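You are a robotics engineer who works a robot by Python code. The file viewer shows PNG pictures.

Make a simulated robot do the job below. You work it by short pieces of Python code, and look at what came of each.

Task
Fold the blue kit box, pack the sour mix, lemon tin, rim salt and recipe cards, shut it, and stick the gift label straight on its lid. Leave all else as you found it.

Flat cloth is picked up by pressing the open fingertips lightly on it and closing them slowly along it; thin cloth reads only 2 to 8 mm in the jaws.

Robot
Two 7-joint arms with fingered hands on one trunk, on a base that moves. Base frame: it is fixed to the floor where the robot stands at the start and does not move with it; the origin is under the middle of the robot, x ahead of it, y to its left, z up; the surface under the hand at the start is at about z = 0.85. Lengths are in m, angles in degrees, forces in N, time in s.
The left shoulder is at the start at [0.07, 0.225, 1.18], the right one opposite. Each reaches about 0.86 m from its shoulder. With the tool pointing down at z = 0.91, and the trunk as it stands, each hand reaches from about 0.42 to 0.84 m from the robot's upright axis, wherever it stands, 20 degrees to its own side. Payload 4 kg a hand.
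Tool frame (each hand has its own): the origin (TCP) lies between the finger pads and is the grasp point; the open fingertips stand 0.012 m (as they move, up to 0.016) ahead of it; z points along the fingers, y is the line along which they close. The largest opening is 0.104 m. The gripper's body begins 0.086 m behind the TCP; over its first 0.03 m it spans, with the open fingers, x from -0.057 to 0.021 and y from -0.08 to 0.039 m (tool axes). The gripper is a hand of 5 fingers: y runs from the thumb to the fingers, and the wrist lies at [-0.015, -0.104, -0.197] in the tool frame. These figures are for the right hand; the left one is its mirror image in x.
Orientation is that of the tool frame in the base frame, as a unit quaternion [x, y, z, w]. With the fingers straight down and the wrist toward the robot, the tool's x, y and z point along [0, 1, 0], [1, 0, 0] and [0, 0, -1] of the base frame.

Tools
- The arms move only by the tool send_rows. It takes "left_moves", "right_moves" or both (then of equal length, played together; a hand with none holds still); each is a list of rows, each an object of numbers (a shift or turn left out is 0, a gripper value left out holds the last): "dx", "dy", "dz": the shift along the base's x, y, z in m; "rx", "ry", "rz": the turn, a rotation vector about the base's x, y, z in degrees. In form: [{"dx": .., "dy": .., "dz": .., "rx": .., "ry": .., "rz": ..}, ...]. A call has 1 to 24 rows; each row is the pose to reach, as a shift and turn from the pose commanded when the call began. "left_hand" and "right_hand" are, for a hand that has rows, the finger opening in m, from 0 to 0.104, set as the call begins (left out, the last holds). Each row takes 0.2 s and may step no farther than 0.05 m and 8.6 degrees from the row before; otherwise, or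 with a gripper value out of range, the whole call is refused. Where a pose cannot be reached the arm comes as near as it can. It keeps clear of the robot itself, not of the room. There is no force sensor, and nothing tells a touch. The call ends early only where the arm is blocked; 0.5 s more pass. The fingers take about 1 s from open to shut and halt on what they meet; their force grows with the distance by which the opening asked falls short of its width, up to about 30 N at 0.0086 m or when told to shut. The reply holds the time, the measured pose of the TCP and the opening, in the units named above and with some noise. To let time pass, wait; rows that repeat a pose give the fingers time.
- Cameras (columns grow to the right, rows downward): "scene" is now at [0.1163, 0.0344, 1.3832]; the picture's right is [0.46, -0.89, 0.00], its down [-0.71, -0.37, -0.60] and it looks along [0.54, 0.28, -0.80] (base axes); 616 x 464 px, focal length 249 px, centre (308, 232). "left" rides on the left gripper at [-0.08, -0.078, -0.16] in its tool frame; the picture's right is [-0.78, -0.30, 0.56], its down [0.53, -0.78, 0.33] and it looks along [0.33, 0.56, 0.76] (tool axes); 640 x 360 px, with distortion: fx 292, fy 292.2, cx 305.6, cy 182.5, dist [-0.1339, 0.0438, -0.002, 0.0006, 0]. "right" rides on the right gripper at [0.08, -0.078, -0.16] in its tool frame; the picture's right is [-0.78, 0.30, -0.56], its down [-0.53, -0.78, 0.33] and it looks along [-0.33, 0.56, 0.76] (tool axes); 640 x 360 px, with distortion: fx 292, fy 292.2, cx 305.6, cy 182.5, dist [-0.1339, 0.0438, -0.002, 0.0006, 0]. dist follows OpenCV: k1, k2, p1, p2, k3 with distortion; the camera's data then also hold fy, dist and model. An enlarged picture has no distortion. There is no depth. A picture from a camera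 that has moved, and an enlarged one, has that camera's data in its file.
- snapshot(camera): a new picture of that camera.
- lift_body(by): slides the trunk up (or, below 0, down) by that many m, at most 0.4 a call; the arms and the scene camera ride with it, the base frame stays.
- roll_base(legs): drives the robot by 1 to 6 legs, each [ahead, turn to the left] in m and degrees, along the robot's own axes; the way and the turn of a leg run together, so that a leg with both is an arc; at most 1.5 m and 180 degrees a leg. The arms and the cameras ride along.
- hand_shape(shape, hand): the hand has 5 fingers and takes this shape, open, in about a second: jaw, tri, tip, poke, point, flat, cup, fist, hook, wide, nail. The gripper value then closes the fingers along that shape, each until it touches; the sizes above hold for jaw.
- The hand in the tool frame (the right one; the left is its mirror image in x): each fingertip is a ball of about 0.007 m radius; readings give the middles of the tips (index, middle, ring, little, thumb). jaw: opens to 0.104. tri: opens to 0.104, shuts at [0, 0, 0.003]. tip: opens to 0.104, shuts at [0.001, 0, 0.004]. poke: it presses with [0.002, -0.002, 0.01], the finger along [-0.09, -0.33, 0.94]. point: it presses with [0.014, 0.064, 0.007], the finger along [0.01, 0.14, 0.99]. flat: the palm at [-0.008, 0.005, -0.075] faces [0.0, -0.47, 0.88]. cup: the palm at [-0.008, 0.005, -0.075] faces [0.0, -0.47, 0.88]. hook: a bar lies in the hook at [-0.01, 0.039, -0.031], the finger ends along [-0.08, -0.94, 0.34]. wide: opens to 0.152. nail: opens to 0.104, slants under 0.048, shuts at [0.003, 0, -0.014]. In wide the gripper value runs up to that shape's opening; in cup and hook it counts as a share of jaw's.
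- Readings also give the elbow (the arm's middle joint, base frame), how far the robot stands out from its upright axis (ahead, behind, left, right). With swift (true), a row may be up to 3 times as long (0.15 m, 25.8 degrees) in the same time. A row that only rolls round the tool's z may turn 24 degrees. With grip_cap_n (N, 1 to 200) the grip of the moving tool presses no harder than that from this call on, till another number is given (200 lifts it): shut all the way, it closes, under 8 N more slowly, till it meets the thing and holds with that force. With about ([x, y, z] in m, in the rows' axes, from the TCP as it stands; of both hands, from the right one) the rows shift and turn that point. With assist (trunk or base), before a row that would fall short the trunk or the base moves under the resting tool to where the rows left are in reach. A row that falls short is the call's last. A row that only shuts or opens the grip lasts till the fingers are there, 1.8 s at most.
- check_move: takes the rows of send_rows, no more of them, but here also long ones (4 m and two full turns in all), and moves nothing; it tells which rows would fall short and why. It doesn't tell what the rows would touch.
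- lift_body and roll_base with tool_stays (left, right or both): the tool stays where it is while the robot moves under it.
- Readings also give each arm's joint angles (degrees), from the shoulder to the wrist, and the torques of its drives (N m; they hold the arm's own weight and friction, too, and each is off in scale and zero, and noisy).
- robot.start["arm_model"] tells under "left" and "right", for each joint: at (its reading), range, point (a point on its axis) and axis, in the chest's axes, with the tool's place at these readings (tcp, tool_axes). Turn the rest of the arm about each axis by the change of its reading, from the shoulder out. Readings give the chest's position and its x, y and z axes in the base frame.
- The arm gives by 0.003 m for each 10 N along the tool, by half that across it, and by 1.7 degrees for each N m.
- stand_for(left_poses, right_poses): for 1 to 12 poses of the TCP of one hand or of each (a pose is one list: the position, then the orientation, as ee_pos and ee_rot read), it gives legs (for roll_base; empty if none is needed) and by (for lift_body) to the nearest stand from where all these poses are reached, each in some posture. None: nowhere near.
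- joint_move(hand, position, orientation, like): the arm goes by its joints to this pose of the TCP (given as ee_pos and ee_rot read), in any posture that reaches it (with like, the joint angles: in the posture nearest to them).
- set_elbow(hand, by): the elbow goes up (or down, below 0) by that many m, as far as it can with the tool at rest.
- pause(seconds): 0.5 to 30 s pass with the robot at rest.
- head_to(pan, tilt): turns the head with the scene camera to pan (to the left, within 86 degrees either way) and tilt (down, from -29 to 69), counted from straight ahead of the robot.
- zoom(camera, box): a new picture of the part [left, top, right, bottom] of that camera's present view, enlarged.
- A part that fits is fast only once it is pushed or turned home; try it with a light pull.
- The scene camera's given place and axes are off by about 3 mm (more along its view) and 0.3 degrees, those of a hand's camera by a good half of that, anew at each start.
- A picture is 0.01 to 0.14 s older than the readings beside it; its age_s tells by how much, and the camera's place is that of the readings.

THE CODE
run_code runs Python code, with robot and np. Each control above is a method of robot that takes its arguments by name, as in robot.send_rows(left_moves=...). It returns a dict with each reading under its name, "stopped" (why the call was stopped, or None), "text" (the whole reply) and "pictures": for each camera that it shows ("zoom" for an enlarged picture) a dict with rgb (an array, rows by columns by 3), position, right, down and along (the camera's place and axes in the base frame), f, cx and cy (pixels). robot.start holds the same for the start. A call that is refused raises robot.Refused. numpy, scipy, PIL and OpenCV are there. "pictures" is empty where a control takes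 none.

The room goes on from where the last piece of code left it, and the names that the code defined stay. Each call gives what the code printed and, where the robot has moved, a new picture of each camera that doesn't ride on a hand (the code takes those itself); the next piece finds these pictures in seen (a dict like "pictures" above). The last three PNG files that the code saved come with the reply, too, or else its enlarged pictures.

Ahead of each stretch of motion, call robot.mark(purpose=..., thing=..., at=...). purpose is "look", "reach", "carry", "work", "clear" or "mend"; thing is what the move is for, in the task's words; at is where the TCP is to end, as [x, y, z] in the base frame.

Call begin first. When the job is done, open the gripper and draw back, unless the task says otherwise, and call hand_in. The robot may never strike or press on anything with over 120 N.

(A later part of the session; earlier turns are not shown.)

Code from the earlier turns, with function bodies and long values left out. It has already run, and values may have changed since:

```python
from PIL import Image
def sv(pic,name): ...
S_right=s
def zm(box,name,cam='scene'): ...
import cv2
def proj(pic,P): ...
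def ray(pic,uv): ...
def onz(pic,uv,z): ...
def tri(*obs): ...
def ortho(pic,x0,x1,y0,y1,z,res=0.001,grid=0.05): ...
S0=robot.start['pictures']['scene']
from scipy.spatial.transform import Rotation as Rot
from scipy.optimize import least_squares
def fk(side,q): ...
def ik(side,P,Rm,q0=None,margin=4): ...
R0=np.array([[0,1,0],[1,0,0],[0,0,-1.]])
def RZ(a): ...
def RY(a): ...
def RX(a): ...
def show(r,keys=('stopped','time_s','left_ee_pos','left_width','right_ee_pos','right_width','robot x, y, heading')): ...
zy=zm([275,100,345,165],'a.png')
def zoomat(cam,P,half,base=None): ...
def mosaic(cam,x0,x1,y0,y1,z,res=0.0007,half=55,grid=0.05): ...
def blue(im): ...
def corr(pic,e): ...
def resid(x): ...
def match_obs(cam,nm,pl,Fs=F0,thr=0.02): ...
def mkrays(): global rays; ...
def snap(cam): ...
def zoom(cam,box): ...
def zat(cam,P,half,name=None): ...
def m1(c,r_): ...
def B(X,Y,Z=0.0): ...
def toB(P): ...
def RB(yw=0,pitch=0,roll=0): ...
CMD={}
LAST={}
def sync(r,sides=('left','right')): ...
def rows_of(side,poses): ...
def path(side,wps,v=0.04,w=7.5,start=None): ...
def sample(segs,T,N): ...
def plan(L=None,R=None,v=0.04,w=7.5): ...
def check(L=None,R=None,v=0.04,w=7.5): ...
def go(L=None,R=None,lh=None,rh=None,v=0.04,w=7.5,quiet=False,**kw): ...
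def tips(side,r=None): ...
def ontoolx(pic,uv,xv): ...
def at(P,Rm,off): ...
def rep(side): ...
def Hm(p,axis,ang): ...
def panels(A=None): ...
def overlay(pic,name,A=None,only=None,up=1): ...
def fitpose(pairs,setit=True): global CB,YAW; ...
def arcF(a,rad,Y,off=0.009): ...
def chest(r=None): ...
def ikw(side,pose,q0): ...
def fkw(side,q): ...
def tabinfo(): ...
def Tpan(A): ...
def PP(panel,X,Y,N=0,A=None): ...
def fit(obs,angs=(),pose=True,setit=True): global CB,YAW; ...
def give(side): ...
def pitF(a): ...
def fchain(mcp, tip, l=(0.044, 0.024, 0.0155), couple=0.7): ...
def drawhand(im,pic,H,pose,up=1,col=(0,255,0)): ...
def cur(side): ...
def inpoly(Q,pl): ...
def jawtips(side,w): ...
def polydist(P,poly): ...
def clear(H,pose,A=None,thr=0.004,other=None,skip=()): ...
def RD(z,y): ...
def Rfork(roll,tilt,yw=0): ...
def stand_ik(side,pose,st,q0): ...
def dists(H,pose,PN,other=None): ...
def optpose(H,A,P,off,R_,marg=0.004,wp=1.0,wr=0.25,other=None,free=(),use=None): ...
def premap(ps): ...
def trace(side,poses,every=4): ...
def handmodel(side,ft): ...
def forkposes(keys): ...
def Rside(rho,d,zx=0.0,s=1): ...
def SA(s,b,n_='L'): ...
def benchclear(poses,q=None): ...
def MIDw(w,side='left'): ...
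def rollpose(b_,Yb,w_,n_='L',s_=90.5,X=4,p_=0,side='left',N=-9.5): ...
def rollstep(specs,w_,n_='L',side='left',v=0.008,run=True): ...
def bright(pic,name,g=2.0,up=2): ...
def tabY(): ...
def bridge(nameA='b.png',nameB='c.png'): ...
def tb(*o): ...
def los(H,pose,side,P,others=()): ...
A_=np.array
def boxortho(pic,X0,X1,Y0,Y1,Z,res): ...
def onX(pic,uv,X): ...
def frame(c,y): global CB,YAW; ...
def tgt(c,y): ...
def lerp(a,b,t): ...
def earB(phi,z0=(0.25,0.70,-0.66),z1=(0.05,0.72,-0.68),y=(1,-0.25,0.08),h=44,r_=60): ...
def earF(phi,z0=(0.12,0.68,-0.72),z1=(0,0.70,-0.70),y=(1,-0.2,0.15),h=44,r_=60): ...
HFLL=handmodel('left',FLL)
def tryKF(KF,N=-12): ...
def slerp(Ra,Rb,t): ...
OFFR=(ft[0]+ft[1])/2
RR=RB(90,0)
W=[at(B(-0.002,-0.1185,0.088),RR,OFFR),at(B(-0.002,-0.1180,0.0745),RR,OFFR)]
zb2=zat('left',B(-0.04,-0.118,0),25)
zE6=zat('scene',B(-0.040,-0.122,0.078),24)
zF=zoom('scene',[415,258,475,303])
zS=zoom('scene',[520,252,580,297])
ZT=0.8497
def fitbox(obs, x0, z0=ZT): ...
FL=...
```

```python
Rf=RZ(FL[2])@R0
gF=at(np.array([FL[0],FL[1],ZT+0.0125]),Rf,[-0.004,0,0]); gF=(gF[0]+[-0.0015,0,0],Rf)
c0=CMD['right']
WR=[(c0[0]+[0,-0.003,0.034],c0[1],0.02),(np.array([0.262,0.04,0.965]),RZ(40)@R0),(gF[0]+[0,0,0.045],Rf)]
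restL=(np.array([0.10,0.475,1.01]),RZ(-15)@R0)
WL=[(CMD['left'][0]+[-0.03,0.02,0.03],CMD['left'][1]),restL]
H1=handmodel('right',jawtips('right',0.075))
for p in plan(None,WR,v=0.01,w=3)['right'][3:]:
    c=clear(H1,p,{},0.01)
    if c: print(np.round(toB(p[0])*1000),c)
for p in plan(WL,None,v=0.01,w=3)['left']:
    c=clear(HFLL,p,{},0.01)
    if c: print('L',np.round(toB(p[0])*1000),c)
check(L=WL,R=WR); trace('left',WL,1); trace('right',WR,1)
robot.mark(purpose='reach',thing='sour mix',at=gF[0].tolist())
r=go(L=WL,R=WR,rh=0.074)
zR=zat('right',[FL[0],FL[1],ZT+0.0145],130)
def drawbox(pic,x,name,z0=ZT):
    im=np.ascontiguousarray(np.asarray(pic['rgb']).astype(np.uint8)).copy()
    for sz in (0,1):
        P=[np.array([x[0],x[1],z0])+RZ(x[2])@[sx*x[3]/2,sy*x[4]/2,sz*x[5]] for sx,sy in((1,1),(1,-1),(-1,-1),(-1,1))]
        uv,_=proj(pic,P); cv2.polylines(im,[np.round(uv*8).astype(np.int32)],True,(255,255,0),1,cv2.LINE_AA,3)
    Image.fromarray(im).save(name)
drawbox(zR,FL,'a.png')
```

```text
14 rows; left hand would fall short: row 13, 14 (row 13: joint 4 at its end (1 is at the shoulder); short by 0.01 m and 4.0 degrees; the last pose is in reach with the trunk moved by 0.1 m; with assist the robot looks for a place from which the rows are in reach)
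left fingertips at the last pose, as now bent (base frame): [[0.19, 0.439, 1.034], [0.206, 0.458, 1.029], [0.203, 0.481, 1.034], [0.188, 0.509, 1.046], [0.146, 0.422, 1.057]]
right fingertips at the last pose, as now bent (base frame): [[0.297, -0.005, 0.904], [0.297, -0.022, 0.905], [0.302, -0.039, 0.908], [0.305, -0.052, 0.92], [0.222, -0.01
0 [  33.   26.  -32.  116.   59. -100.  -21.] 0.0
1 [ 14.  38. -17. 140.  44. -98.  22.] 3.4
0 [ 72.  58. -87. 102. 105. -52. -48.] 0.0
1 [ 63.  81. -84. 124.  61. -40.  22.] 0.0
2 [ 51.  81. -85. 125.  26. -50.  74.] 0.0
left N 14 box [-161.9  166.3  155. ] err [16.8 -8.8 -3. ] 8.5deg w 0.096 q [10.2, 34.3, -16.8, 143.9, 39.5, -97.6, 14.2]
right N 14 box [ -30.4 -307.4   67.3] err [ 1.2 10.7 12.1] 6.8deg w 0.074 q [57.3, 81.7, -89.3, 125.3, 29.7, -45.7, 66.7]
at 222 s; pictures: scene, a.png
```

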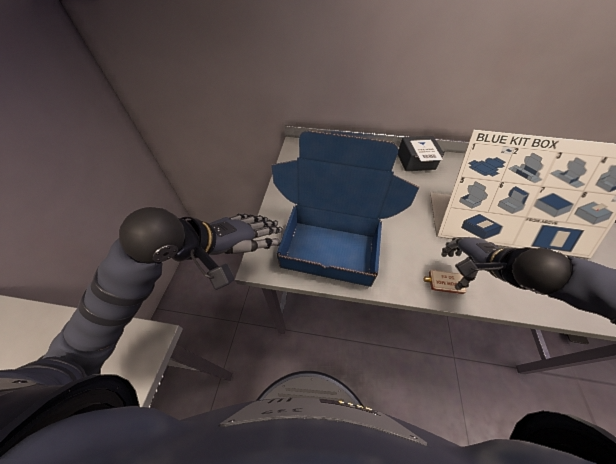

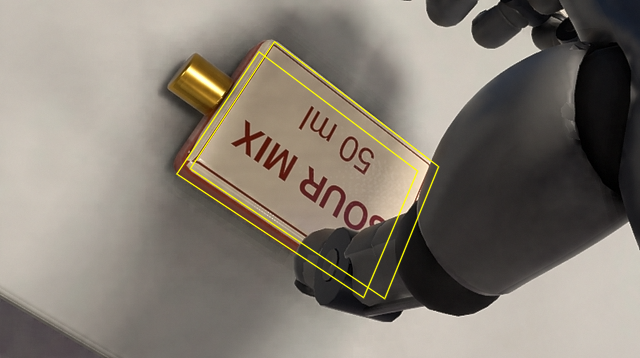

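```python
print(LAST['r']['text'][:400])
_go=go
def go(L=None,R=None,**kw):
    r=_go(L=L,R=R,**kw)
    if 'short' in r['text'][:400]: print('SHORT:',r['text'][:300])
    return r
save=dict(CMD); CMD['right']=c0; P=plan(None,WR); print(len(P['right'])); 
sg,T=path('right',WR,0.04,7.5); p13=sample(sg,T,14)[12]; CMD.update(save)
print(np.round(p13[0]-np.array(LAST['r']['right_ee_pos']),4),np.degrees(Rot.from_matrix(Rot.from_quat(LAST['r']['right_ee_rot']).as_matrix()@p13[1].T).magnitude()))
```

```text
time_s: 222.4
left_ee_pos: [0.1168, 0.4662, 1.007]
left_ee_rot: [0.835, 0.55, -0.005, -0.015]
left_width: 0.096
left_shape: flat
left_fingertips: [[-0.012, 0.0951, -0.0243], [0.0108, 0.106, -0.0194], [0.0315, 0.0961, -0.0233], [0.0551, 0.0751, -0.0368], [-0.04, 0.0567, -0.0466]]
left_joint angles: [10.2, 34.3, -16.8, 143.9, 39.5, -97.6, 14.2]
left_joint torques: [7.75, 3.36, 3.06, 3.95, -0.1, 0.76
14
[-0.0005  0.0006 -0.0002] 0.45454795898796074
at 222 s; pictures: none, as the robot has not moved
```

```python
print(LAST['r']['text'][-500:])
def go(L=None,R=None,**kw):
    r=_go(L=L,R=R,**kw)
    if 'short' in r['text']: i=r['text'].find('short'); print('SHORT:',r['text'][max(0,i-200):i+200])
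    return r
CMD['right']=p13; sync(LAST['r'],['left'])
r=go(R=[(gF[0]+[0,0,0.035],Rf),(gF[0],Rf,0.018)])
print(np.round(tips('right'),4))
zR=zat('right',[FL[0],FL[1],ZT+0.0145],130); drawbox(zR,FL,'a.png')
```

```text
6.71, 7.12, 6.71, 1.98, -0.67, 0.26, -0.07]
right_elbow: [-0.0056, -0.2705, 1.2414]
left joints allow a turn about the tool's z of: [230.0, 0.0]
right joints allow a turn about the tool's z of: [120.0, -20.0]
trunk travel left (down, up): [-0.774, 0.166]
robot x, y, heading: [-0.2229, 0.2451, 10.0]
stands out: [0.506, 0.27, 0.479, 0.617]
chest position: [-0.2224, 0.2458, 1.2787]
chest axes: [[0.9852, 0.1715, -0.0002], [-0.1715, 0.9852, 0.0001], [0.0002, -0.0001, 1.0]]
head pan, tilt: [4.0, 53.9]
right N 3 box [ -29.2 -318.2   11.2] err [ 2.7 -0.   1. ] 0.3deg w 0.074 q [54.2, 77.0, -95.5, 119.4, 16.7, -45.7, 82.4]
[[ 0.3045 -0.0045  0.859 ]
 [ 0.3063 -0.0213  0.8587]
 [ 0.3076 -0.0386  0.8634]
 [ 0.3112 -0.0519  0.8772]
 [ 0.2166 -0.0193  0.8601]]
at 223 s; pictures: scene, a.png
```

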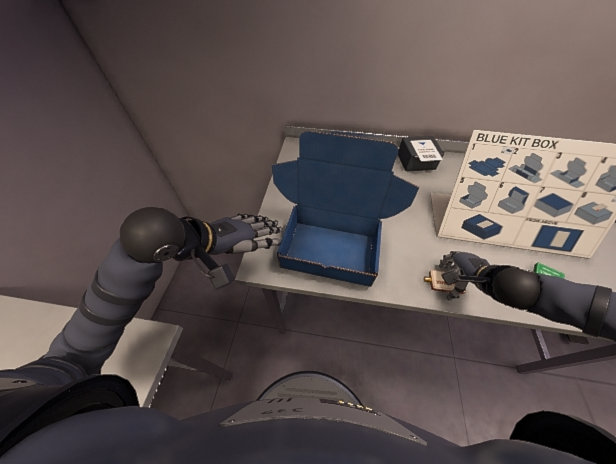

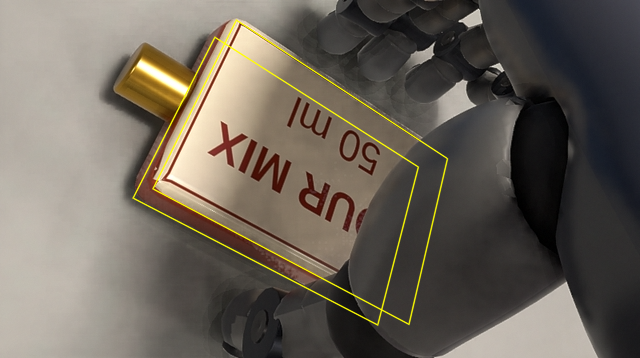

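```python
r=go(R=[CMD['right']],rh=0.0,grip_cap_n=15); print(r['right_fingertips'])
zR=zat('right',[FL[0],FL[1],ZT+0.0145],130); drawbox(zR,FL,'a.png')
H1=handmodel('right',jawtips('right',0.066))
pF=(B(0.004,0.040,0.0135),RB(0,0))
WR=[(CMD['right'][0]+[0,0,0.03],Rf,0.02),(B(-0.015,-0.24,0.105),RB(3,0)),(B(-0.002,-0.12,0.125),RB(1,0)),(B(0.004,0.02,0.105),RB(0,0)),(pF[0]+[0,0,0.04],pF[1]),(pF[0],pF[1],0.018)]
OTH=(HFLL,CMD['left'])
for p in plan(None,WR,v=0.02)['right'][2:]:
    c=clear(H1,p,{},0.015,OTH)
    if c: print(np.round(toB(p[0])*1000),c)
check(R=WR); trace('right',WR,1)
```

```text
right N 1 box [ -29.5 -318.    11.5] err [2.4 0.1 1.3] 0.2deg w 0.0503 q [54.2, 77.0, -95.4, 119.5, 16.7, -45.8, 82.4]
[[0.0059, 0.0307, 0.0047], [-0.0113, 0.0303, 0.0044], [-0.0281, 0.031, 0.0007], [-0.0432, 0.044, -0.0117], [-0.0005, -0.0352, 0.003]]
[ 4. 35. 68.] other:cam=13
[ 4. 40. 49.] other:cam=-2 other:camarm=13
[ 4. 40. 31.] other:cam=-16 other:camarm=-1
[ 4. 40. 13.] other:cam=-25 other:camarm=-12 base:m3=1 base:i3=1 base:t3=2 base:r3=5 table:i3=5 table:m3=5
15 rows; every row is in reach
right fingertips at the last pose, as now bent (base frame): [[0.318, 0.351, 0.862], [0.319, 0.334, 0.862], [0.319, 0.317, 0.866], [0.332, 0.302, 0.878], [0.252, 0.343, 0.863]]
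0 [ 57.  80. -94. 123.  22. -48.  78.] 0.0
1 [ 66.  69. -90. 129.  32. -67.  79.] 0.0
2 [ 70.  46. -88. 123.  34. -85.  88.] 0.0
3 [ 69.  20. -89. 105.  32. -92.  94.] 0.0
4 [ 65.  16. -92.  98.  28. -87.  95.] 0.0
5 [ 62.  15. -95.  93.  24. -83.  96.] 0.0
at 225 s; pictures: scene, a.png
```

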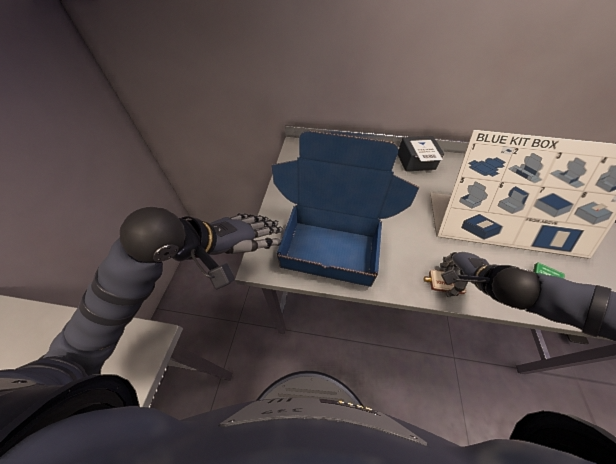

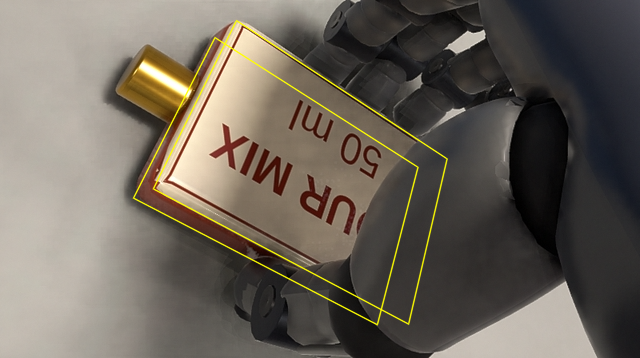

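```python
robot.mark(purpose='clear',thing='blue kit box',at=[0.14,0.555,1.01])
r=robot.hand_shape(shape='jaw',hand='left'); LAST['r']=r
restL=(np.array([0.14,0.555,1.01]),RZ(-15)@R0); HLo=handmodel('left',jawtips('left',0.104))
OTH=(HLo,restL); print('final',clear(H1,pF,{},0.04,OTH,skip=('base',)))
check(L=[restL],R=WR)
robot.mark(purpose='carry',thing='sour mix',at=pF[0].tolist())
r=go(L=[(restL[0],restL[1],0.012),(restL[0]+[0,0,0.002],restL[1],0.0003)],R=WR[:5])
zR=snap('right'); overlay(zR,'a.png',up=2); print(r['right_width'])
```

```text
final table:t3=5 table:m3=5 table:i3=5 table:r3=9 table:m2=17 table:i2=18 table:r2=22 Bk:m2=23
15 rows; every row is in reach
left fingertips at the last pose, as now bent (base frame): [[0.196, 0.534, 1.008], [0.2, 0.55, 1.006], [0.211, 0.565, 1.012], [0.209, 0.582, 1.031], [0.085, 0.562, 1.007]]
right fingertips at the last pose, as now bent (base frame): [[0.318, 0.351, 0.862], [0.319, 0.334, 0.862], [0.319, 0.318, 0.866], [0.328, 0.303, 0.878], [0.253, 0.344, 0.863]]
left N 15 box [-135.8  255.4  158.6] err [ 0.6  0.9 -1.4] 0.5deg w 0.097 q [4.6, 41.3, -0.6, 137.1, 47.9, -90.7, 9.8]
right N 15 box [ 6.7 40.4 53.1] err [ 2.7  0.4 -0.4] 0.5deg w 0.048 q [64.2, 15.8, -91.5, 97.8, 26.9, -87.0, 94.0]
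0.048
at 230 s; pictures: scene, a.png
```

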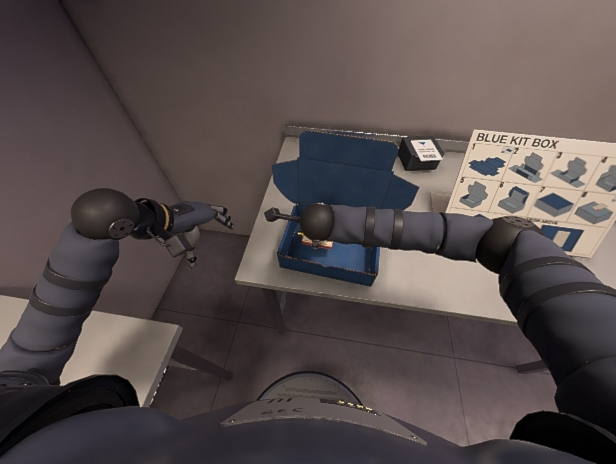

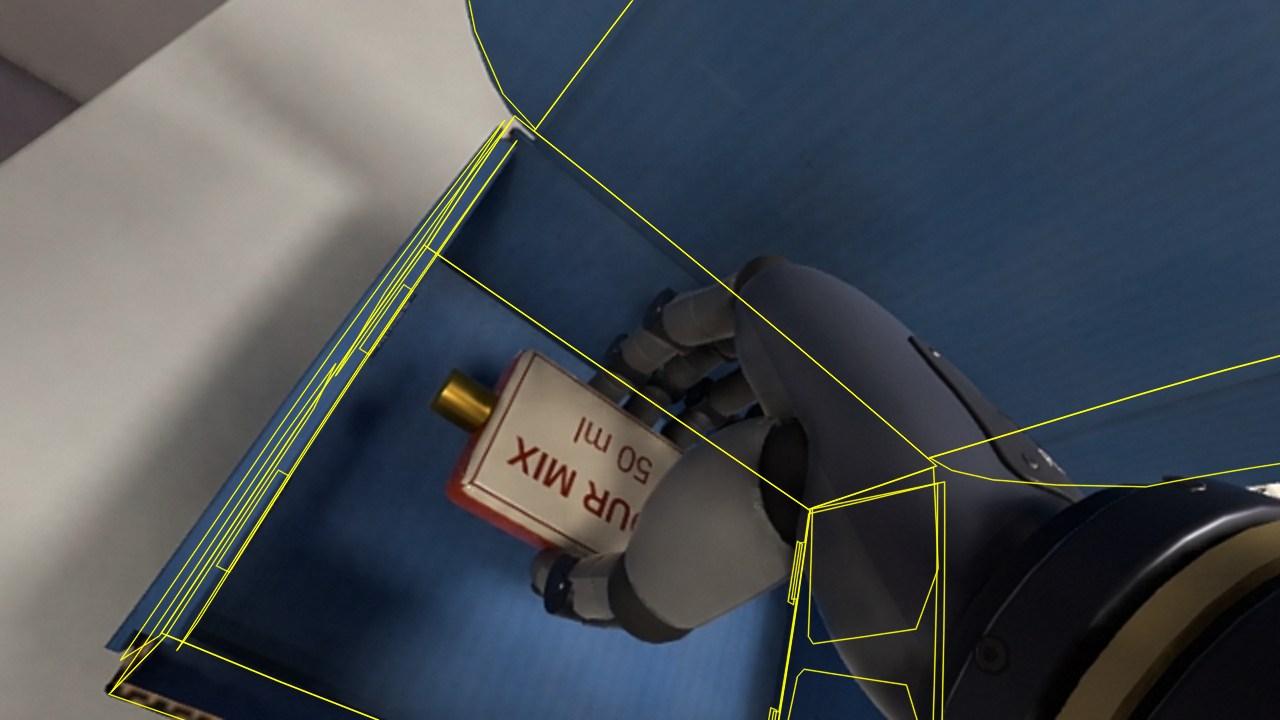

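```python
r=go(R=[(B(0.004,0.040,0.0135),RB(0,0),0.02)])
robot.mark(purpose='clear',thing='sour mix',at=B(-0.03,-0.02,0.14).tolist())
r=go(R=[CMD['right']],rh=0.068)
r=go(R=[(B(0.004,0.040,0.06),RB(0,0),0.03),(B(-0.005,0.02,0.115),RB(0,0)),(B(-0.06,-0.08,0.155),RB(8,0))])
zC=zoom('scene',[260,180,420,300]); overlay(zC,'c.png',up=2)
```

```text
right N 2 box [ 6.7 38.4 13.5] err [ 2.8 -1.6  0. ] 0.2deg w 0.0479 q [61.2, 14.9, -94.0, 93.5, 23.7, -83.1, 95.8]
right N 1 box [ 6.3 38.3 13.7] err [ 2.4 -1.7  0.2] 0.3deg w 0.0683 q [61.2, 14.9, -94.0, 93.5, 23.7, -83.1, 95.8]
right N 7 box [-57.3 -81.  155.1] err [ 2.8 -0.9  0.1] 0.4deg w 0.0677 q [71.5, 40.8, -86.8, 132.9, 36.1, -93.2, 89.6]
at 236 s; pictures: scene, c.png
```

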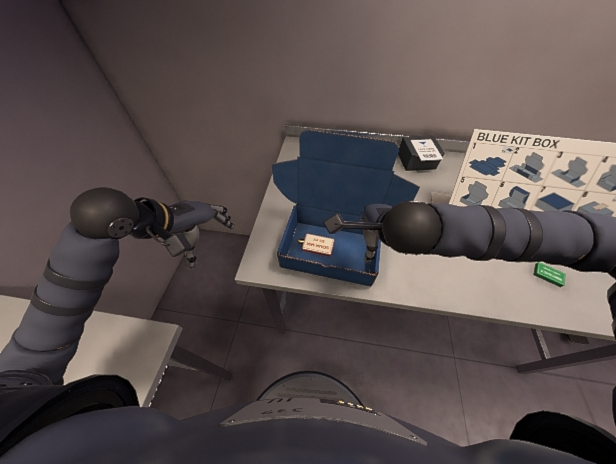

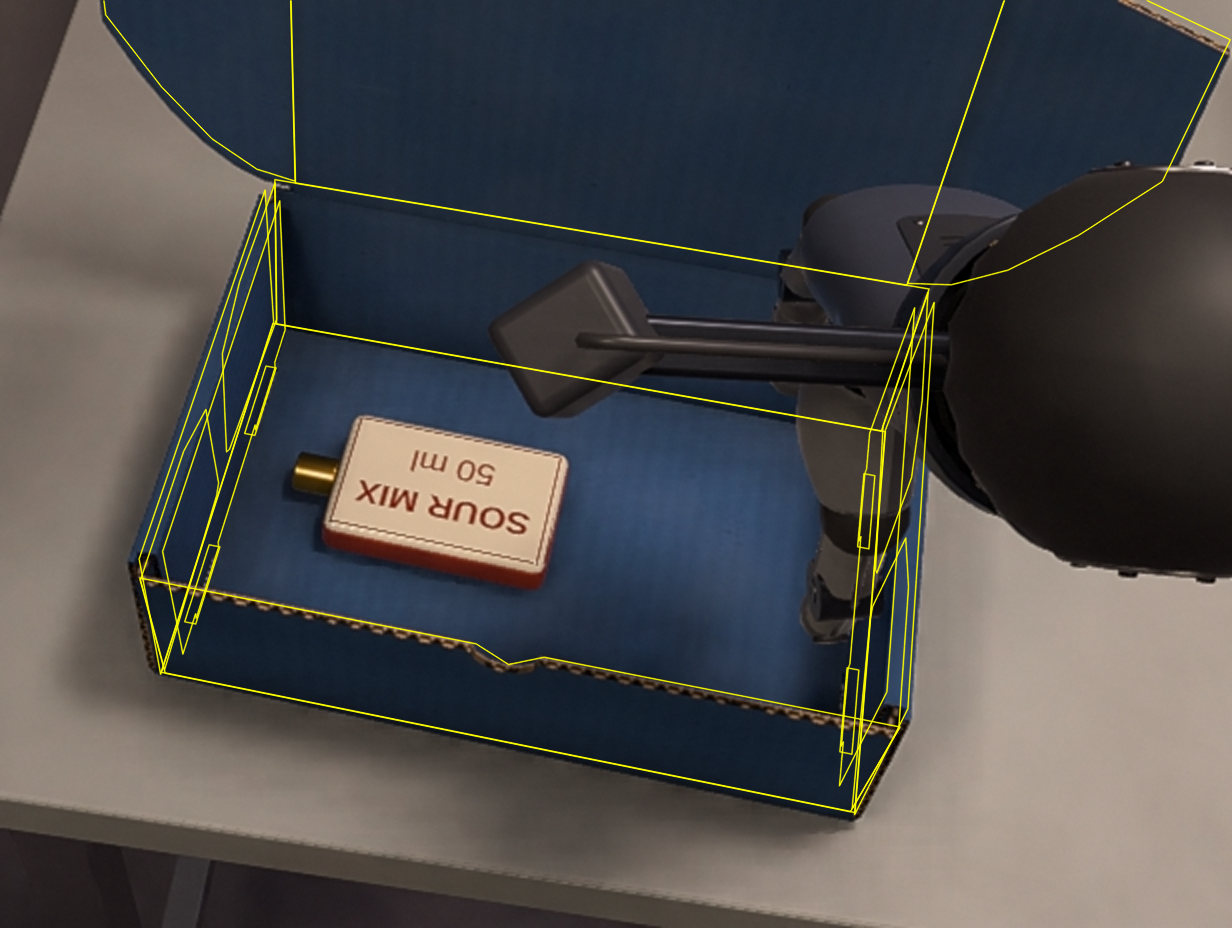

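```python
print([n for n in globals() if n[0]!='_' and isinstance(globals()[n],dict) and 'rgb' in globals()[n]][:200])
def RP(f,l,z,st=None):
    x,y,h=st or LAST['r']['robot x, y, heading']; return np.array([x,y,0])+RZ(h)@[f,l,z]
cR=(RP(0.43,-0.16,1.0),RZ(30)@R0)
print(np.round(cR[0],3),np.round(CMD['right'][0],3)); check(R=[cR]); trace('right',[cR],1)
```

```text
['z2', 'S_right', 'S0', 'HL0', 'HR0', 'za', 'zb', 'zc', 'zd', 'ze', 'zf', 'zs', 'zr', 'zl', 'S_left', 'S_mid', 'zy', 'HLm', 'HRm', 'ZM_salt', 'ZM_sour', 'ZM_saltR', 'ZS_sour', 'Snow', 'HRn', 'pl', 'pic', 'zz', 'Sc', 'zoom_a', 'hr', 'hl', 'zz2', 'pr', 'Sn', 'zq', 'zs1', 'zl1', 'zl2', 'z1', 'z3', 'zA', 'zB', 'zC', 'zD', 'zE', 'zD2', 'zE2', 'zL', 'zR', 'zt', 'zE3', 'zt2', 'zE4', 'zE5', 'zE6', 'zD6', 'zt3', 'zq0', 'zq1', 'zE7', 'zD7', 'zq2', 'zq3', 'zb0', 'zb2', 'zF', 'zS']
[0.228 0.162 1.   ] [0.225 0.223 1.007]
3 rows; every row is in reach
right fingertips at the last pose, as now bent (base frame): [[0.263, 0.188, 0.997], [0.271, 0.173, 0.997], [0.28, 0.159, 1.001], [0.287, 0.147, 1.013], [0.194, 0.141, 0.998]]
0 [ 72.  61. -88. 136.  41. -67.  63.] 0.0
at 238 s; pictures: scene
```

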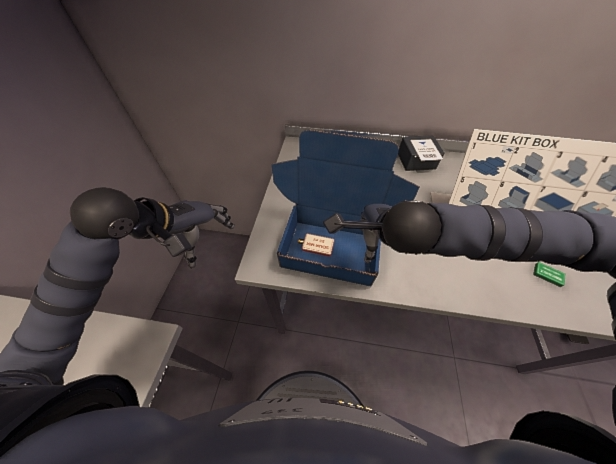

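```python
sv(S_right,'a.png'); sv(zy,'b.png'); sv(S0,'c.png')
for p in (S_right,zy,S0): print(np.round(p['position'],3),np.round(p['along'],2),p['f'])
print(LAST['r']['right_elbow'],LAST['r']['left_elbow'],LAST['r']['stands out'])
```

```text
[ 0.124 -0.027  1.39 ] [ 0.63 -0.23 -0.74] 248.8
[-0.034  0.111  1.484] [ 0.43 -0.44 -0.79] 1776.4
[0.116 0.034 1.383] [ 0.54  0.28 -0.8 ] 248.8
[0.1654, -0.1186, 1.1959] [-0.1906, 0.6992, 1.027] [0.508, 0.27, 0.517, 0.491]
at 238 s; pictures: a.png, b.png, c.png
```

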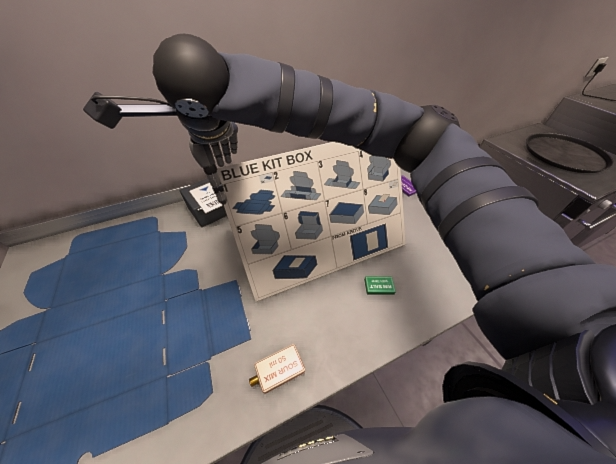

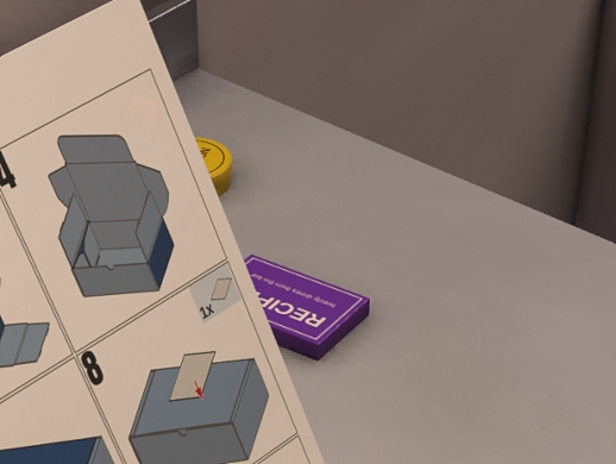

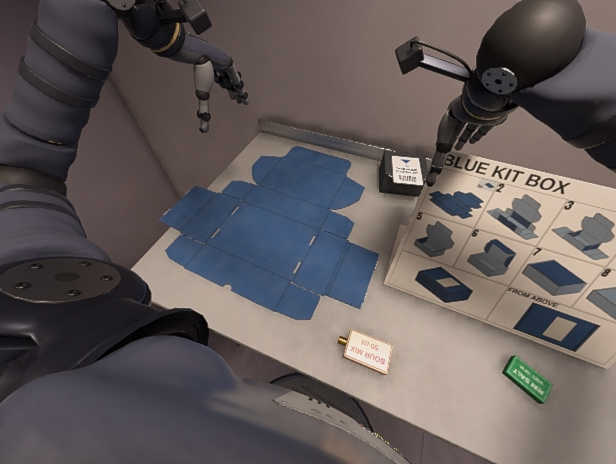

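```python
robot.mark(purpose='reach',thing='lemon tin and recipe cards',at=[0.80,-0.65,0.95])
r=go(R=[cR])
r=robot.set_elbow(hand='right',by=-0.17); LAST['r']=r; print(r['right_joint angles'],r['right_elbow'],r['stands out'])
r=robot.roll_base(legs=[[0,-82]]); LAST['r']=r; sync(r); print(r['stopped'],r['robot x, y, heading'],r['stands out'])
S1=snap('scene'); bright(S1,'a.png',1.5,2)
```

```text
right N 3 box [ -56.  -140.2  149. ] err [1.8 0.2 1. ] 0.2deg w 0.0677 q [71.1, 61.0, -87.4, 135.6, 41.4, -67.0, 62.4]
[22.7, 42.2, -31.2, 135.4, 34.7, -89.1, 33.5] [0.037, -0.1532, 1.0566] [0.504, 0.27, 0.517, 0.516]
None [-0.2204, 0.2477, -73.4] [0.504, 0.27, 0.517, 0.516]
at 246 s; pictures: scene, a.png
```

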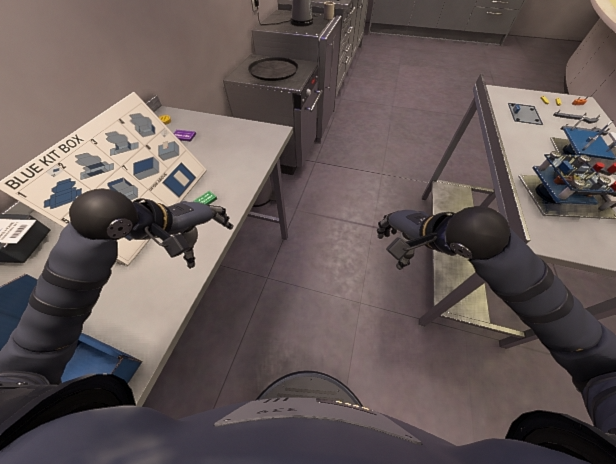

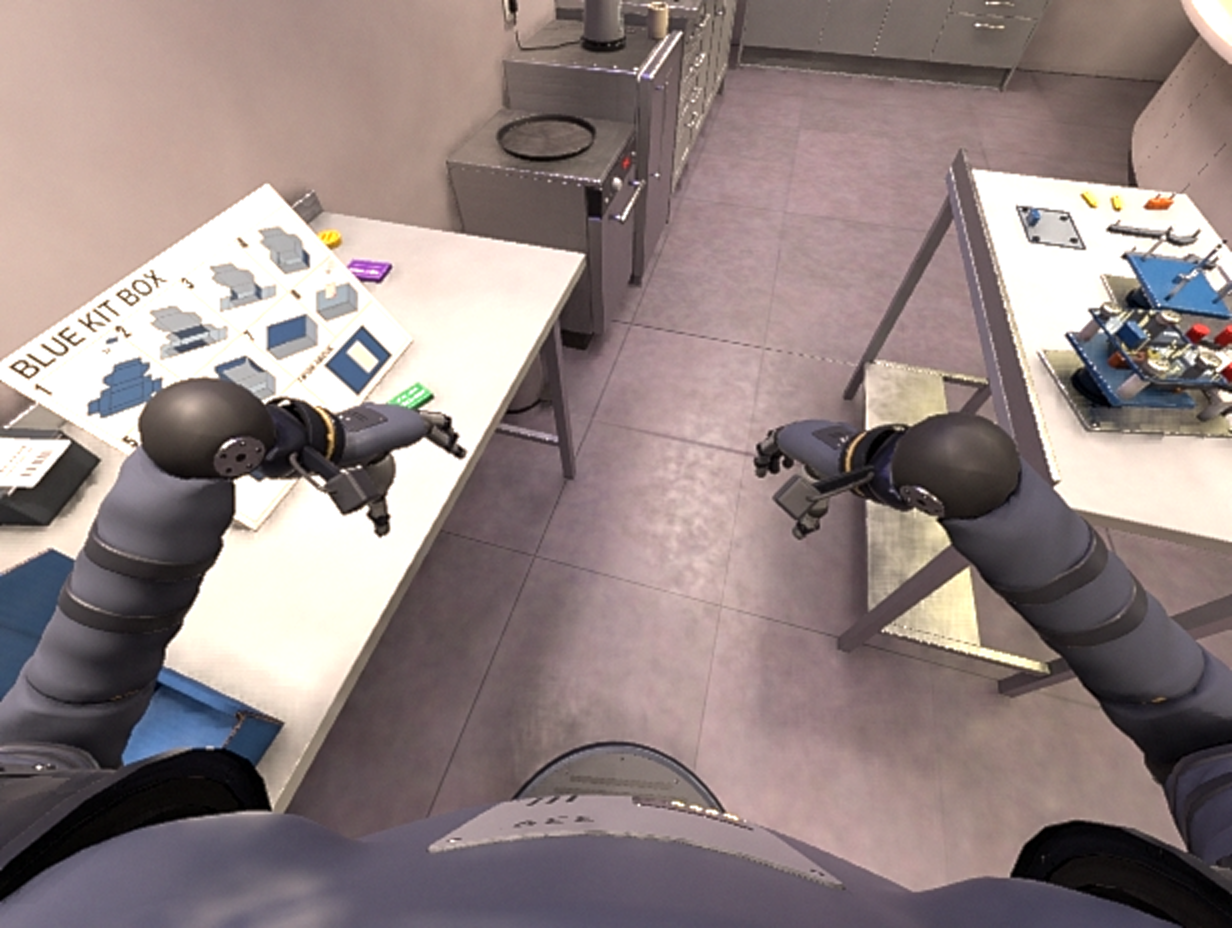

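```python
for nm,uv,z in [('table RF',(585,255),0.85),('table RB',(318,213),0.85),('leg',(570,477),0),('bench leg near',(845,648),0),('bench leg far',(848,398),0),('bench corner',(1060,487),0.87),('bench far',(968,172),0.87),('mat',(1085,430),0.87),('board BR',(412,343),0.85),('stove corner',(590,345),0)]:
    print(nm,np.round(onz(S1,A_(uv)/2,z),3))
print('board TR',tri((S1,A_((268,184))/2),(S_right,(396,131))) )
zT=zoom('scene',[150,108,206,150]); bright(zT,'a.png',1.3,2)
zU=zoom('scene',[235,150,325,250]); bright(zU,'b.png',2,1)
```

```text
table RF [ 0.25  -0.802  0.85 ]
table RB [ 0.927 -0.736  0.85 ]
leg [ 0.333 -0.752  0.   ]
bench leg near [-0.651 -0.489  0.   ]
bench leg far [-0.559 -1.506  0.   ]
bench corner [-0.64  -0.469  0.87 ]
bench far [-0.545 -1.48   0.87 ]
mat [-0.691 -0.604  0.87 ]
board BR [ 0.439 -0.416  0.85 ]
stove corner [ 0.538 -1.429  0.   ]
board TR (array([ 0.57117832, -0.4015341 ,  1.12287874]), [0.0017, 0.0017])
at 249 s; pictures: a.png, b.png
```

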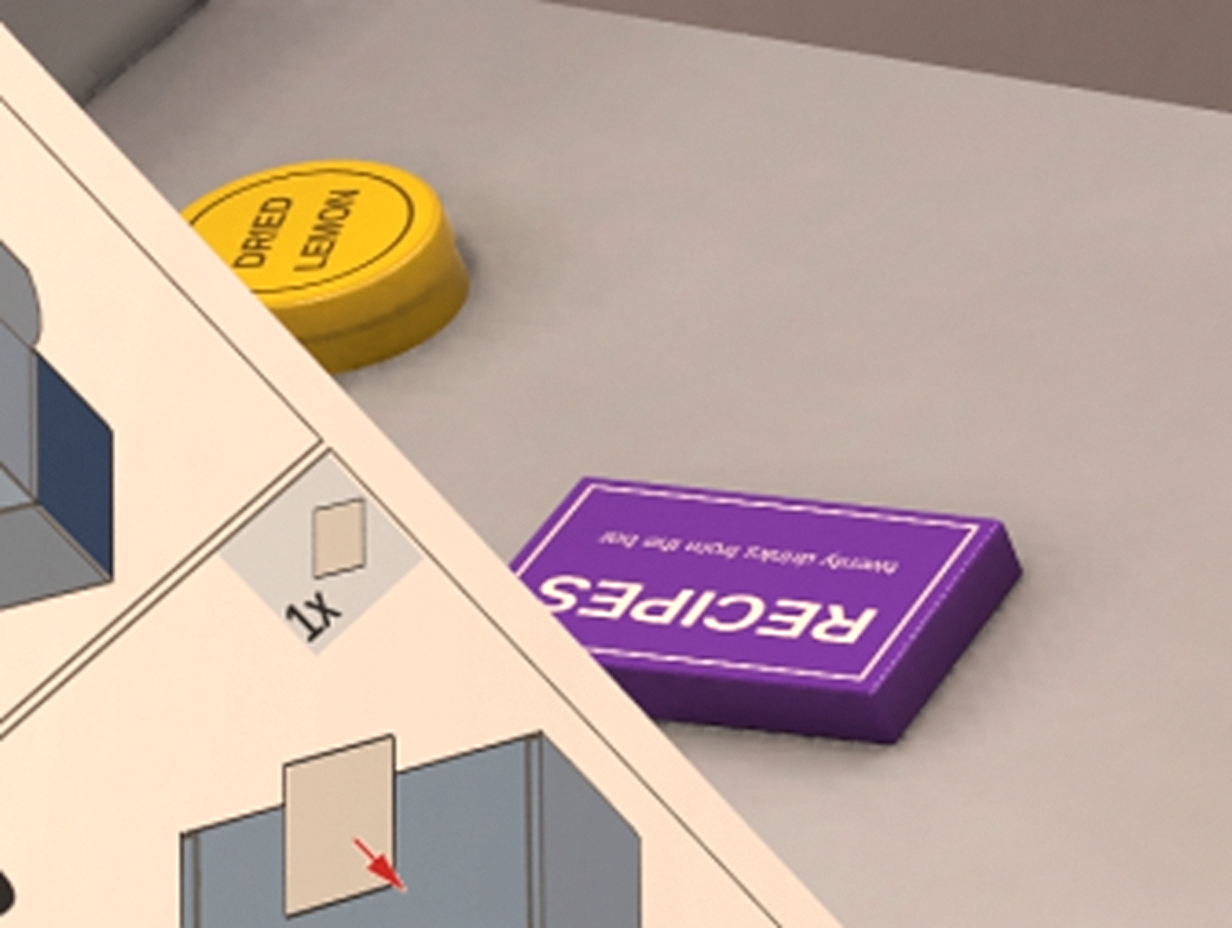

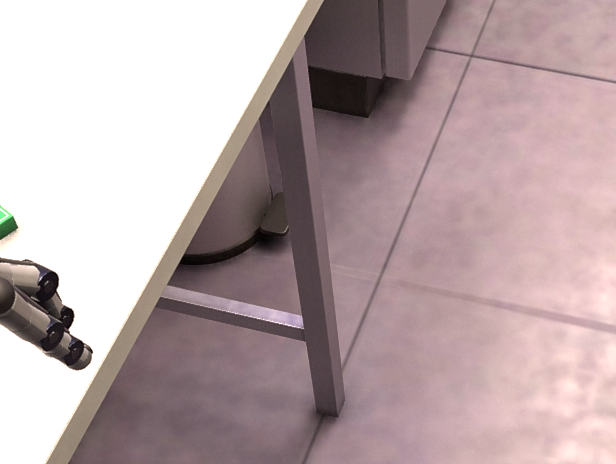

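```python
CD=fitbox([(zT,A_((584,477))/2,(1,1,1)),(zT,A_((1003,520))/2,(1,-1,1)),(zT,A_((871,694))/2,(-1,-1,1)),(zT,A_((895,743))/2,(-1,-1,0)),(zT,A_((1023,570))/2,(1,-1,0)),(zy,(369,296),(1,-1,1)),(zy,(319,345),(-1,-1,1)),(zy,(249,254),(1,1,1))],[0.64,-0.58,-60,0.06,0.09,0.016])
def fitcyl(obs,x0):
    th=np.linspace(0,2*np.pi,240)
    def f(x):
        o=[]
        for pic,uv,top in obs:
            P=np.stack([x[0]+x[2]*np.cos(th),x[1]+x[2]*np.sin(th),np.full_like(th,ZT+top*x[3])],1); u,_=proj(pic,P)
            d=np.linalg.norm(u-np.array(uv),axis=1); k=d.argmin(); t=u[(k+1)%239]-u[k-1]; n_=np.array([t[1],-t[0]])/np.linalg.norm(t)
            o.append((np.array(uv)-u[k])@n_/pic['f']*np.linalg.norm(P[0]-pic['position'])*1000)
        return np.array(o)
    s=least_squares(f,x0,x_scale=.001); print(np.round(s.x,4),np.round(s.fun,1)); return s.x
print(onz(zT,A_((302,231))/2,0.872))
TN=fitcyl([(zT,A_(p)/2,1) for p in[(182,212),(240,174),(330,159),(410,173),(443,210),(400,270),(330,300),(275,308)]]+[(zT,A_(p)/2,0) for p in[(333,373),(400,355),(455,313),(469,280)]],[0.78,-0.62,0.032,0.022])
```

```text
[ 6.55600e-01 -5.74200e-01 -7.84541e+01  5.85000e-02  8.70000e-02
  1.57000e-02] res [-0.2 -6.4 -0.3 -6.6 -0.2 -6.1  1.5 -0.8  1.7 -1.4 -2.8  7.9 -3.8  6.4
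 -1.6  7.5]
[ 0.79784671 -0.63026863  0.872     ]
[ 0.7742 -0.6145  0.0268  0.0362] [ -1.6  -1.5   0.5   2.6   3.   -0.   -1.1  -1.3   6.    6.7  -3.2 -11.8]
at 249 s; pictures: none, as the robot has not moved
```

```python
CD=fitbox([(zT,A_((584,477))/2,(1,1,1)),(zT,A_((1003,520))/2,(1,-1,1)),(zT,A_((871,694))/2,(-1,-1,1)),(zT,A_((895,743))/2,(-1,-1,0)),(zT,A_((1023,570))/2,(1,-1,0))],[0.64,-0.58,-60,0.06,0.09,0.016])
c=onz(zT,A_((302,231))/2,0.872)
TN=fitcyl([(zT,A_(p)/2,1) for p in[(182,212),(240,174),(330,159),(410,173),(443,210),(400,270),(330,300),(275,308)]]+[(zT,A_(p)/2,0) for p in[(333,373),(400,355),(455,313),(469,280)]],[c[0],c[1],0.032,0.021])
qL=LAST['r']['left_joint angles']; qR=LAST['r']['right_joint angles']
for st in [(0.0,-0.66,0,1.28),(0.03,-0.66,0,1.28),(0.03,-0.66,0,1.2),(0.04,-0.62,5,1.2),(0.05,-0.6,10,1.28),(0.05,-0.66,10,1.2),(0.04,-0.8,12,1.2)]:
    out=[]
    for yw in (0,15,30):
        q,e=stand_ik('right',(np.array([TN[0],TN[1],0.864]),RZ(yw)@R0),st,qR); out.append((yw,int(q[3]),round(e,2)))
    q,e=stand_ik('left',(np.array([CD[0],CD[1],0.863]),RZ(CD[2])@R0),st,qL)
    c_=np.array([st[0],st[1],st[3]]); el=c_+RZ(st[2])@fk('left',q)[2] if np.ndim(fk('left',q)[2])==1 else None
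    print(st,out,'L',np.round(q),round(e,2),np.round(el,2) if el is not None else '')
```

```text
[ 6.56300e-01 -5.72400e-01 -7.87543e+01  5.79000e-02  8.76000e-02
  1.08000e-02] res [-0.   0.   0.   0.   0.2 -0.1 -0.3  0.1  0.  -0. ]
[ 0.8112 -0.6387  0.0285  0.0144] [ 0.8 -1.  -0.3  0.2 -0.5 -0.5 -0.2  0.4 -0.  -0.7  0.3  0.8]
(0.0, -0.66, 0, 1.28) [(0, 7, np.float64(5.81)), (15, 7, np.float64(5.72)), (30, 7, np.float64(6.15))] L [ 55.   6. -32.  35.  65. -72. -74.] 0.0 
(0.03, -0.66, 0, 1.28) [(0, 7, np.float64(3.59)), (15, 7, np.float64(3.46)), (30, 7, np.float64(3.9))] L [ 47.  10. -31.  51.  62. -75. -66.] 0.0 
(0.03, -0.66, 0, 1.2) [(0, 7, np.float64(1.78)), (15, 7, np.float64(1.64)), (30, 7, np.float64(2.1))] L [ 51.  14. -32.  62.  65. -82. -57.] 0.0 
(0.04, -0.62, 5, 1.2) [(0, 35, np.float64(0.0)), (15, 35, np.float64(0.0)), (30, 28, np.float64(0.0))] L [ 55.   5. -41.  56.  66. -78. -55.] 0.0 
(0.05, -0.6, 10, 1.28) [(0, 42, np.float64(0.0)), (15, 41, np.float64(0.0)), (30, 36, np.float64(0.0))] L [ 53.  -9. -35.  37.  57. -70. -68.] 0.0 
(0.05, -0.66, 10, 1.2) [(0, 45, np.float64(0.0)), (15, 46, np.float64(0.0)), (30, 42, np.float64(0.0))] L [ 57.   4. -44.  54.  69. -78. -59.] 0.0 
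(0.04, -0.8, 12, 1.2) [(0, 7, np.float64(2.11)), (15, 7, np.float64(1.58)), (30, 7, np.float64(1.64))] L [ 60.   8. -32.  41.  68. -86. -77.] 0.0 
at 249 s; pictures: none, as the robot has not moved
```

```python
BRD=np.array([[0.412,-0.003,0.85],[0.441,-0.422,0.85],[0.585,-0.405,1.125],[0.555,0.008,1.125]])
def armpts(side,q,st,n=6):
    c_=np.array([st[0],st[1],st[3]]); p,R_,pts=fk(side,q); W=[c_+RZ(st[2])@x for x in (pts[1],pts[3],pts[5],p)]
    return np.concatenate([np.linspace(a,b,n) for a,b in zip(W[:-1],W[1:])])
def simlegs(st,legs,n=12):
    x,y,h=st[:3]; out=[]
    for d,t in legs:
        for i in range(n):
            hm=np.radians(h+t/n/2); x+=d/n*np.cos(hm); y+=d/n*np.sin(hm); h+=t/n; out.append((x,y,h,1.28))
    return out
st=(0.035,-0.597,10,1.28)
q,e=stand_ik('left',(np.array([CD[0],CD[1],0.862]),RZ(CD[2]+90)@R0),st,qL); print(np.round(q),e,'board dist',polydist(armpts('left',q,st),BRD).min())
q,e=stand_ik('right',(np.array([TN[0],TN[1],0.863]),RZ(10)@R0),st,qR); print(np.round(q),e)
s0=LAST['r']['robot x, y, heading']
def solve(s0,mk,x0,goal):
    s=least_squares(lambda x:np.array(simlegs(s0,mk(x),24)[-1][:2])-goal[:2],x0); return mk(s.x)
legs=solve(s0,lambda x:[[0.12,x[0]],[x[1],0],[0.26,10-s0[2]-x[0]]],[-8,0.55],np.array(st)); print(np.round(legs,3))
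S_=simlegs(s0,legs); LID=np.array([B(0.09,0.185,0.08),B(0.09,-0.185,0.08),B(0.105,-0.185,0.31),B(0.105,0.185,0.31)])
print('L board',min(polydist(armpts('left',qL,s),BRD).min() for s in S_),'L lid',min(polydist(armpts('left',qL,s),LID).min() for s in S_),'R board',min(polydist(armpts('right',qR,s),BRD).min() for s in S_))
print('R min x',min(armpts('right',qR,s)[:,0].min() for s in S_),'leg',min(np.hypot(s[0]-0.333,s[1]+0.752) for s in S_),'min y',min(armpts('right',qR,s)[:,1].min() for s in S_))
```

```text
[ 46.  -7. -57.  59.   3. -71.  57.] 0.00041843128158343894 board dist 0.12181913214754604
[ 58.   9. -46.  34.  29. -47.  22.] 0.0009309220616415437
[[  0.12  -11.738]
 [  0.588   0.   ]
 [  0.26   95.138]]
L board 0.09007618325375426 L lid 0.1354450269798454 R board 0.2681597470291804
R min x -0.6205355667258747 leg 0.3357633490527245 min y -1.0653404011926402
at 249 s; pictures: none, as the robot has not moved
```

```python
def handpts(side,q,st,H):
    c_=np.array([st[0],st[1],st[3]]); p,R_,_=fk(side,q); return c_+(p+H[0]@R_.T)@RZ(st[2]).T
def simrep(s0,legs,qL,qR,obst):
    S_=simlegs(s0,legs)
    for nm,poly in obst.items():
        for side,q in(('left',qL),('right',qR)):
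            H=handmodel(side,np.array(LAST['r'][side+'_fingertips']))
            a=[(polydist(armpts(side,q,s,12)[:24],poly)-0.055).min() for s in S_]; h=[(polydist(handpts(side,q,s,H),poly)-H[1]).min() for s in S_]
            print(nm,side,'arm %.3f at %d, hand %.3f at %d'%(min(a),np.argmin(a),min(h),np.argmin(h)),end=' | ')
        print()
    print('min x',round(min(armpts(sd,q,s)[:,0].min() for s in S_ for sd,q in(('left',qL),('right',qR))),3),'end',np.round(S_[-1],3))
for arc in (0.26,0.33):
    legs=solve(s0,lambda x:[[0.12,x[0]],[x[1],0],[arc,10-s0[2]-x[0]]],[-8,0.55],np.array(st)); print(np.round(legs,3)); simrep(s0,legs,qL,qR,{'board':BRD,'lid':LID})
```

```text
[[  0.12  -11.738]
 [  0.588   0.   ]
 [  0.26   95.138]]
board left arm 0.146 at 26, hand 0.025 at 33 | board right arm 0.336 at 35, hand 0.229 at 35 | 
lid left arm 0.080 at 8, hand 0.225 at 0 | lid right arm 0.715 at 0, hand 0.643 at 0 | 
min x -0.621 end [ 0.035 -0.597 10.     1.28 ]
[[  0.12  -15.327]
 [  0.542   0.   ]
 [  0.33   98.727]]
board left arm 0.178 at 26, hand 0.034 at 34 | board right arm 0.336 at 35, hand 0.229 at 35 | 
lid left arm 0.084 at 5, hand 0.227 at 0 | lid right arm 0.717 at 0, hand 0.645 at 0 | 
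min x -0.637 end [ 0.035 -0.597 10.     1.28 ]
at 249 s; pictures: none, as the robot has not moved
```

```python
cL=(RP(0.43,0.11,1.015),RZ(s0[2]-12)@R0); check(L=[cL])
r=go(L=[cL]); qL=r['left_joint angles']; qR=r['right_joint angles']
legs=solve(s0,lambda x:[[0.12,x[0]],[x[1],0],[0.28,10-s0[2]-x[0]]],[-8,0.55],np.array([0.03,-0.595])); simrep(s0,legs,qL,qR,{'board':BRD,'lid':LID})
r=robot.roll_base(legs=[[float(a),float(b)] for a,b in legs]); LAST['r']=r; sync(r); print(r['stopped'],r['robot x, y, heading'],r['time_s'])
S2=snap('scene'); bright(S2,'a.png',1.3,2)
```

```text
4 rows; every row is in reach
left fingertips at the last pose, as now bent (base frame): [[0.006, -0.191, 1.013], [0.023, -0.191, 1.012], [0.04, -0.19, 1.016], [0.055, -0.185, 1.034], [0.003, -0.073, 1.015]]
left N 4 box [-286.4 -429.5  163. ] err [-0.8  0.5  0. ] 0.3deg w 0.097 q [22.4, 20.8, -31.3, 135.5, 16.5, -107.3, 32.3]
board left arm 0.171 at 29, hand 0.021 at 35 | board right arm 0.337 at 35, hand 0.227 at 35 | 
lid left arm 0.169 at 1, hand 0.377 at 0 | lid right arm 0.716 at 0, hand 0.644 at 0 | 
min x -0.627 end [ 0.03  -0.595 10.     1.28 ]
None [0.0344, -0.589, 11.5] 261.2
at 261 s; pictures: scene, a.png
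```

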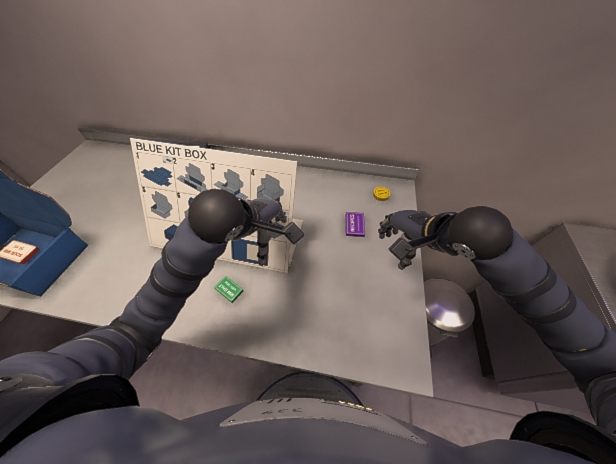

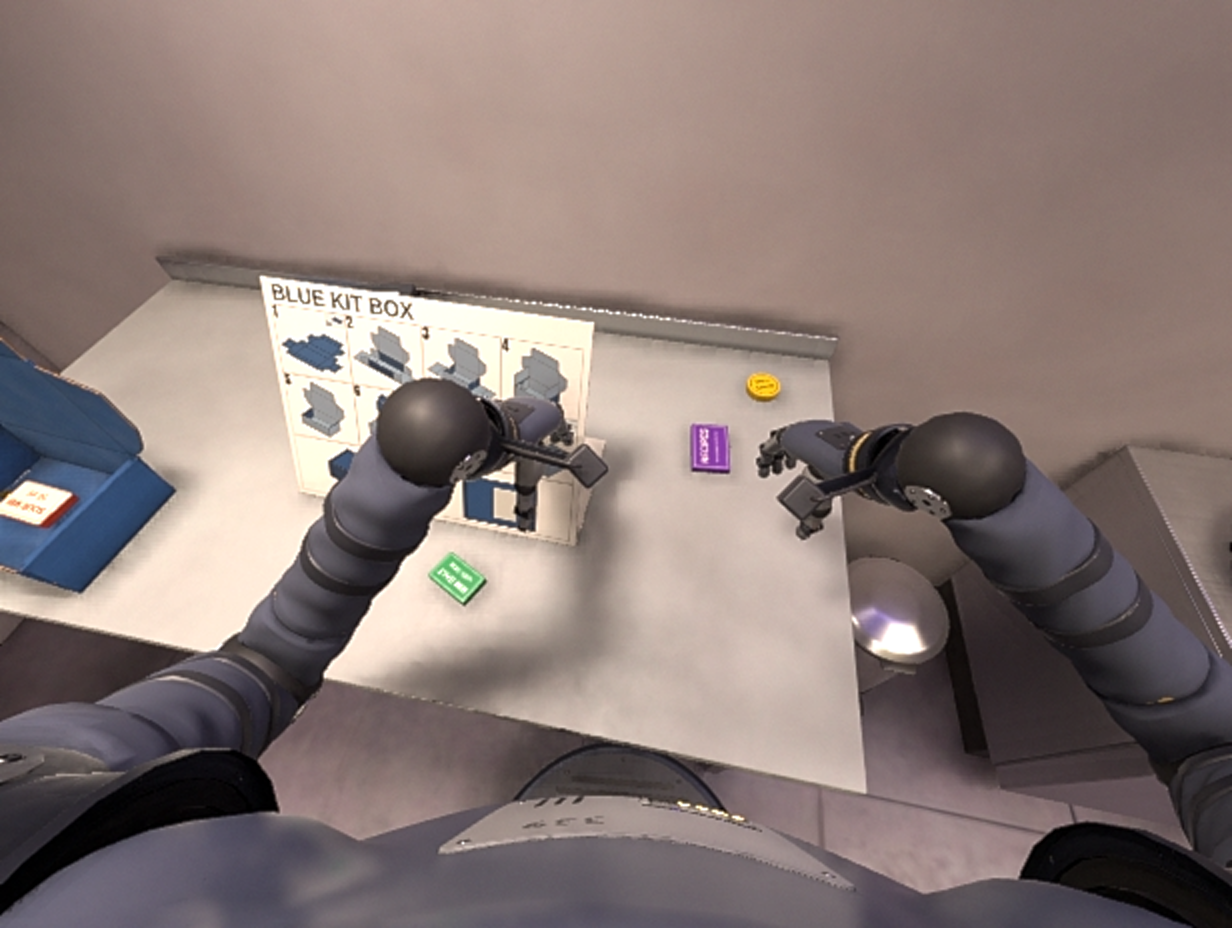

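```python
print('BL',np.round(onz(S2,A_((298,492))/2,0.85),3),'BR',np.round(onz(S2,A_((576,546))/2,0.85),3))
print('TR',tri((S2,A_((594,322))/2),(S1,A_((268,184))/2)))
print('tips',np.round(tips('left'),3)); print('dist',np.round(polydist(tips('left'),BRD),3))
zT=zoom('scene',[335,178,415,238]); bright(zT,'a.png',1.2,2)
zL=snap('left'); bright(zL,'b.png',1.2,1)
```

```text
BL [0.411 0.004 0.85 ] BR [ 0.439 -0.422  0.85 ]
TR (array([ 0.58765384, -0.41174467,  1.11428211]), [0.0002, 0.0002])
tips [[ 0.49  -0.403  1.013]
 [ 0.491 -0.387  1.012]
 [ 0.492 -0.37   1.016]
 [ 0.488 -0.354  1.033]
 [ 0.372 -0.396  1.014]]
dist [0.031 0.029 0.029 0.04  0.136]
at 264 s; pictures: a.png, b.png
```

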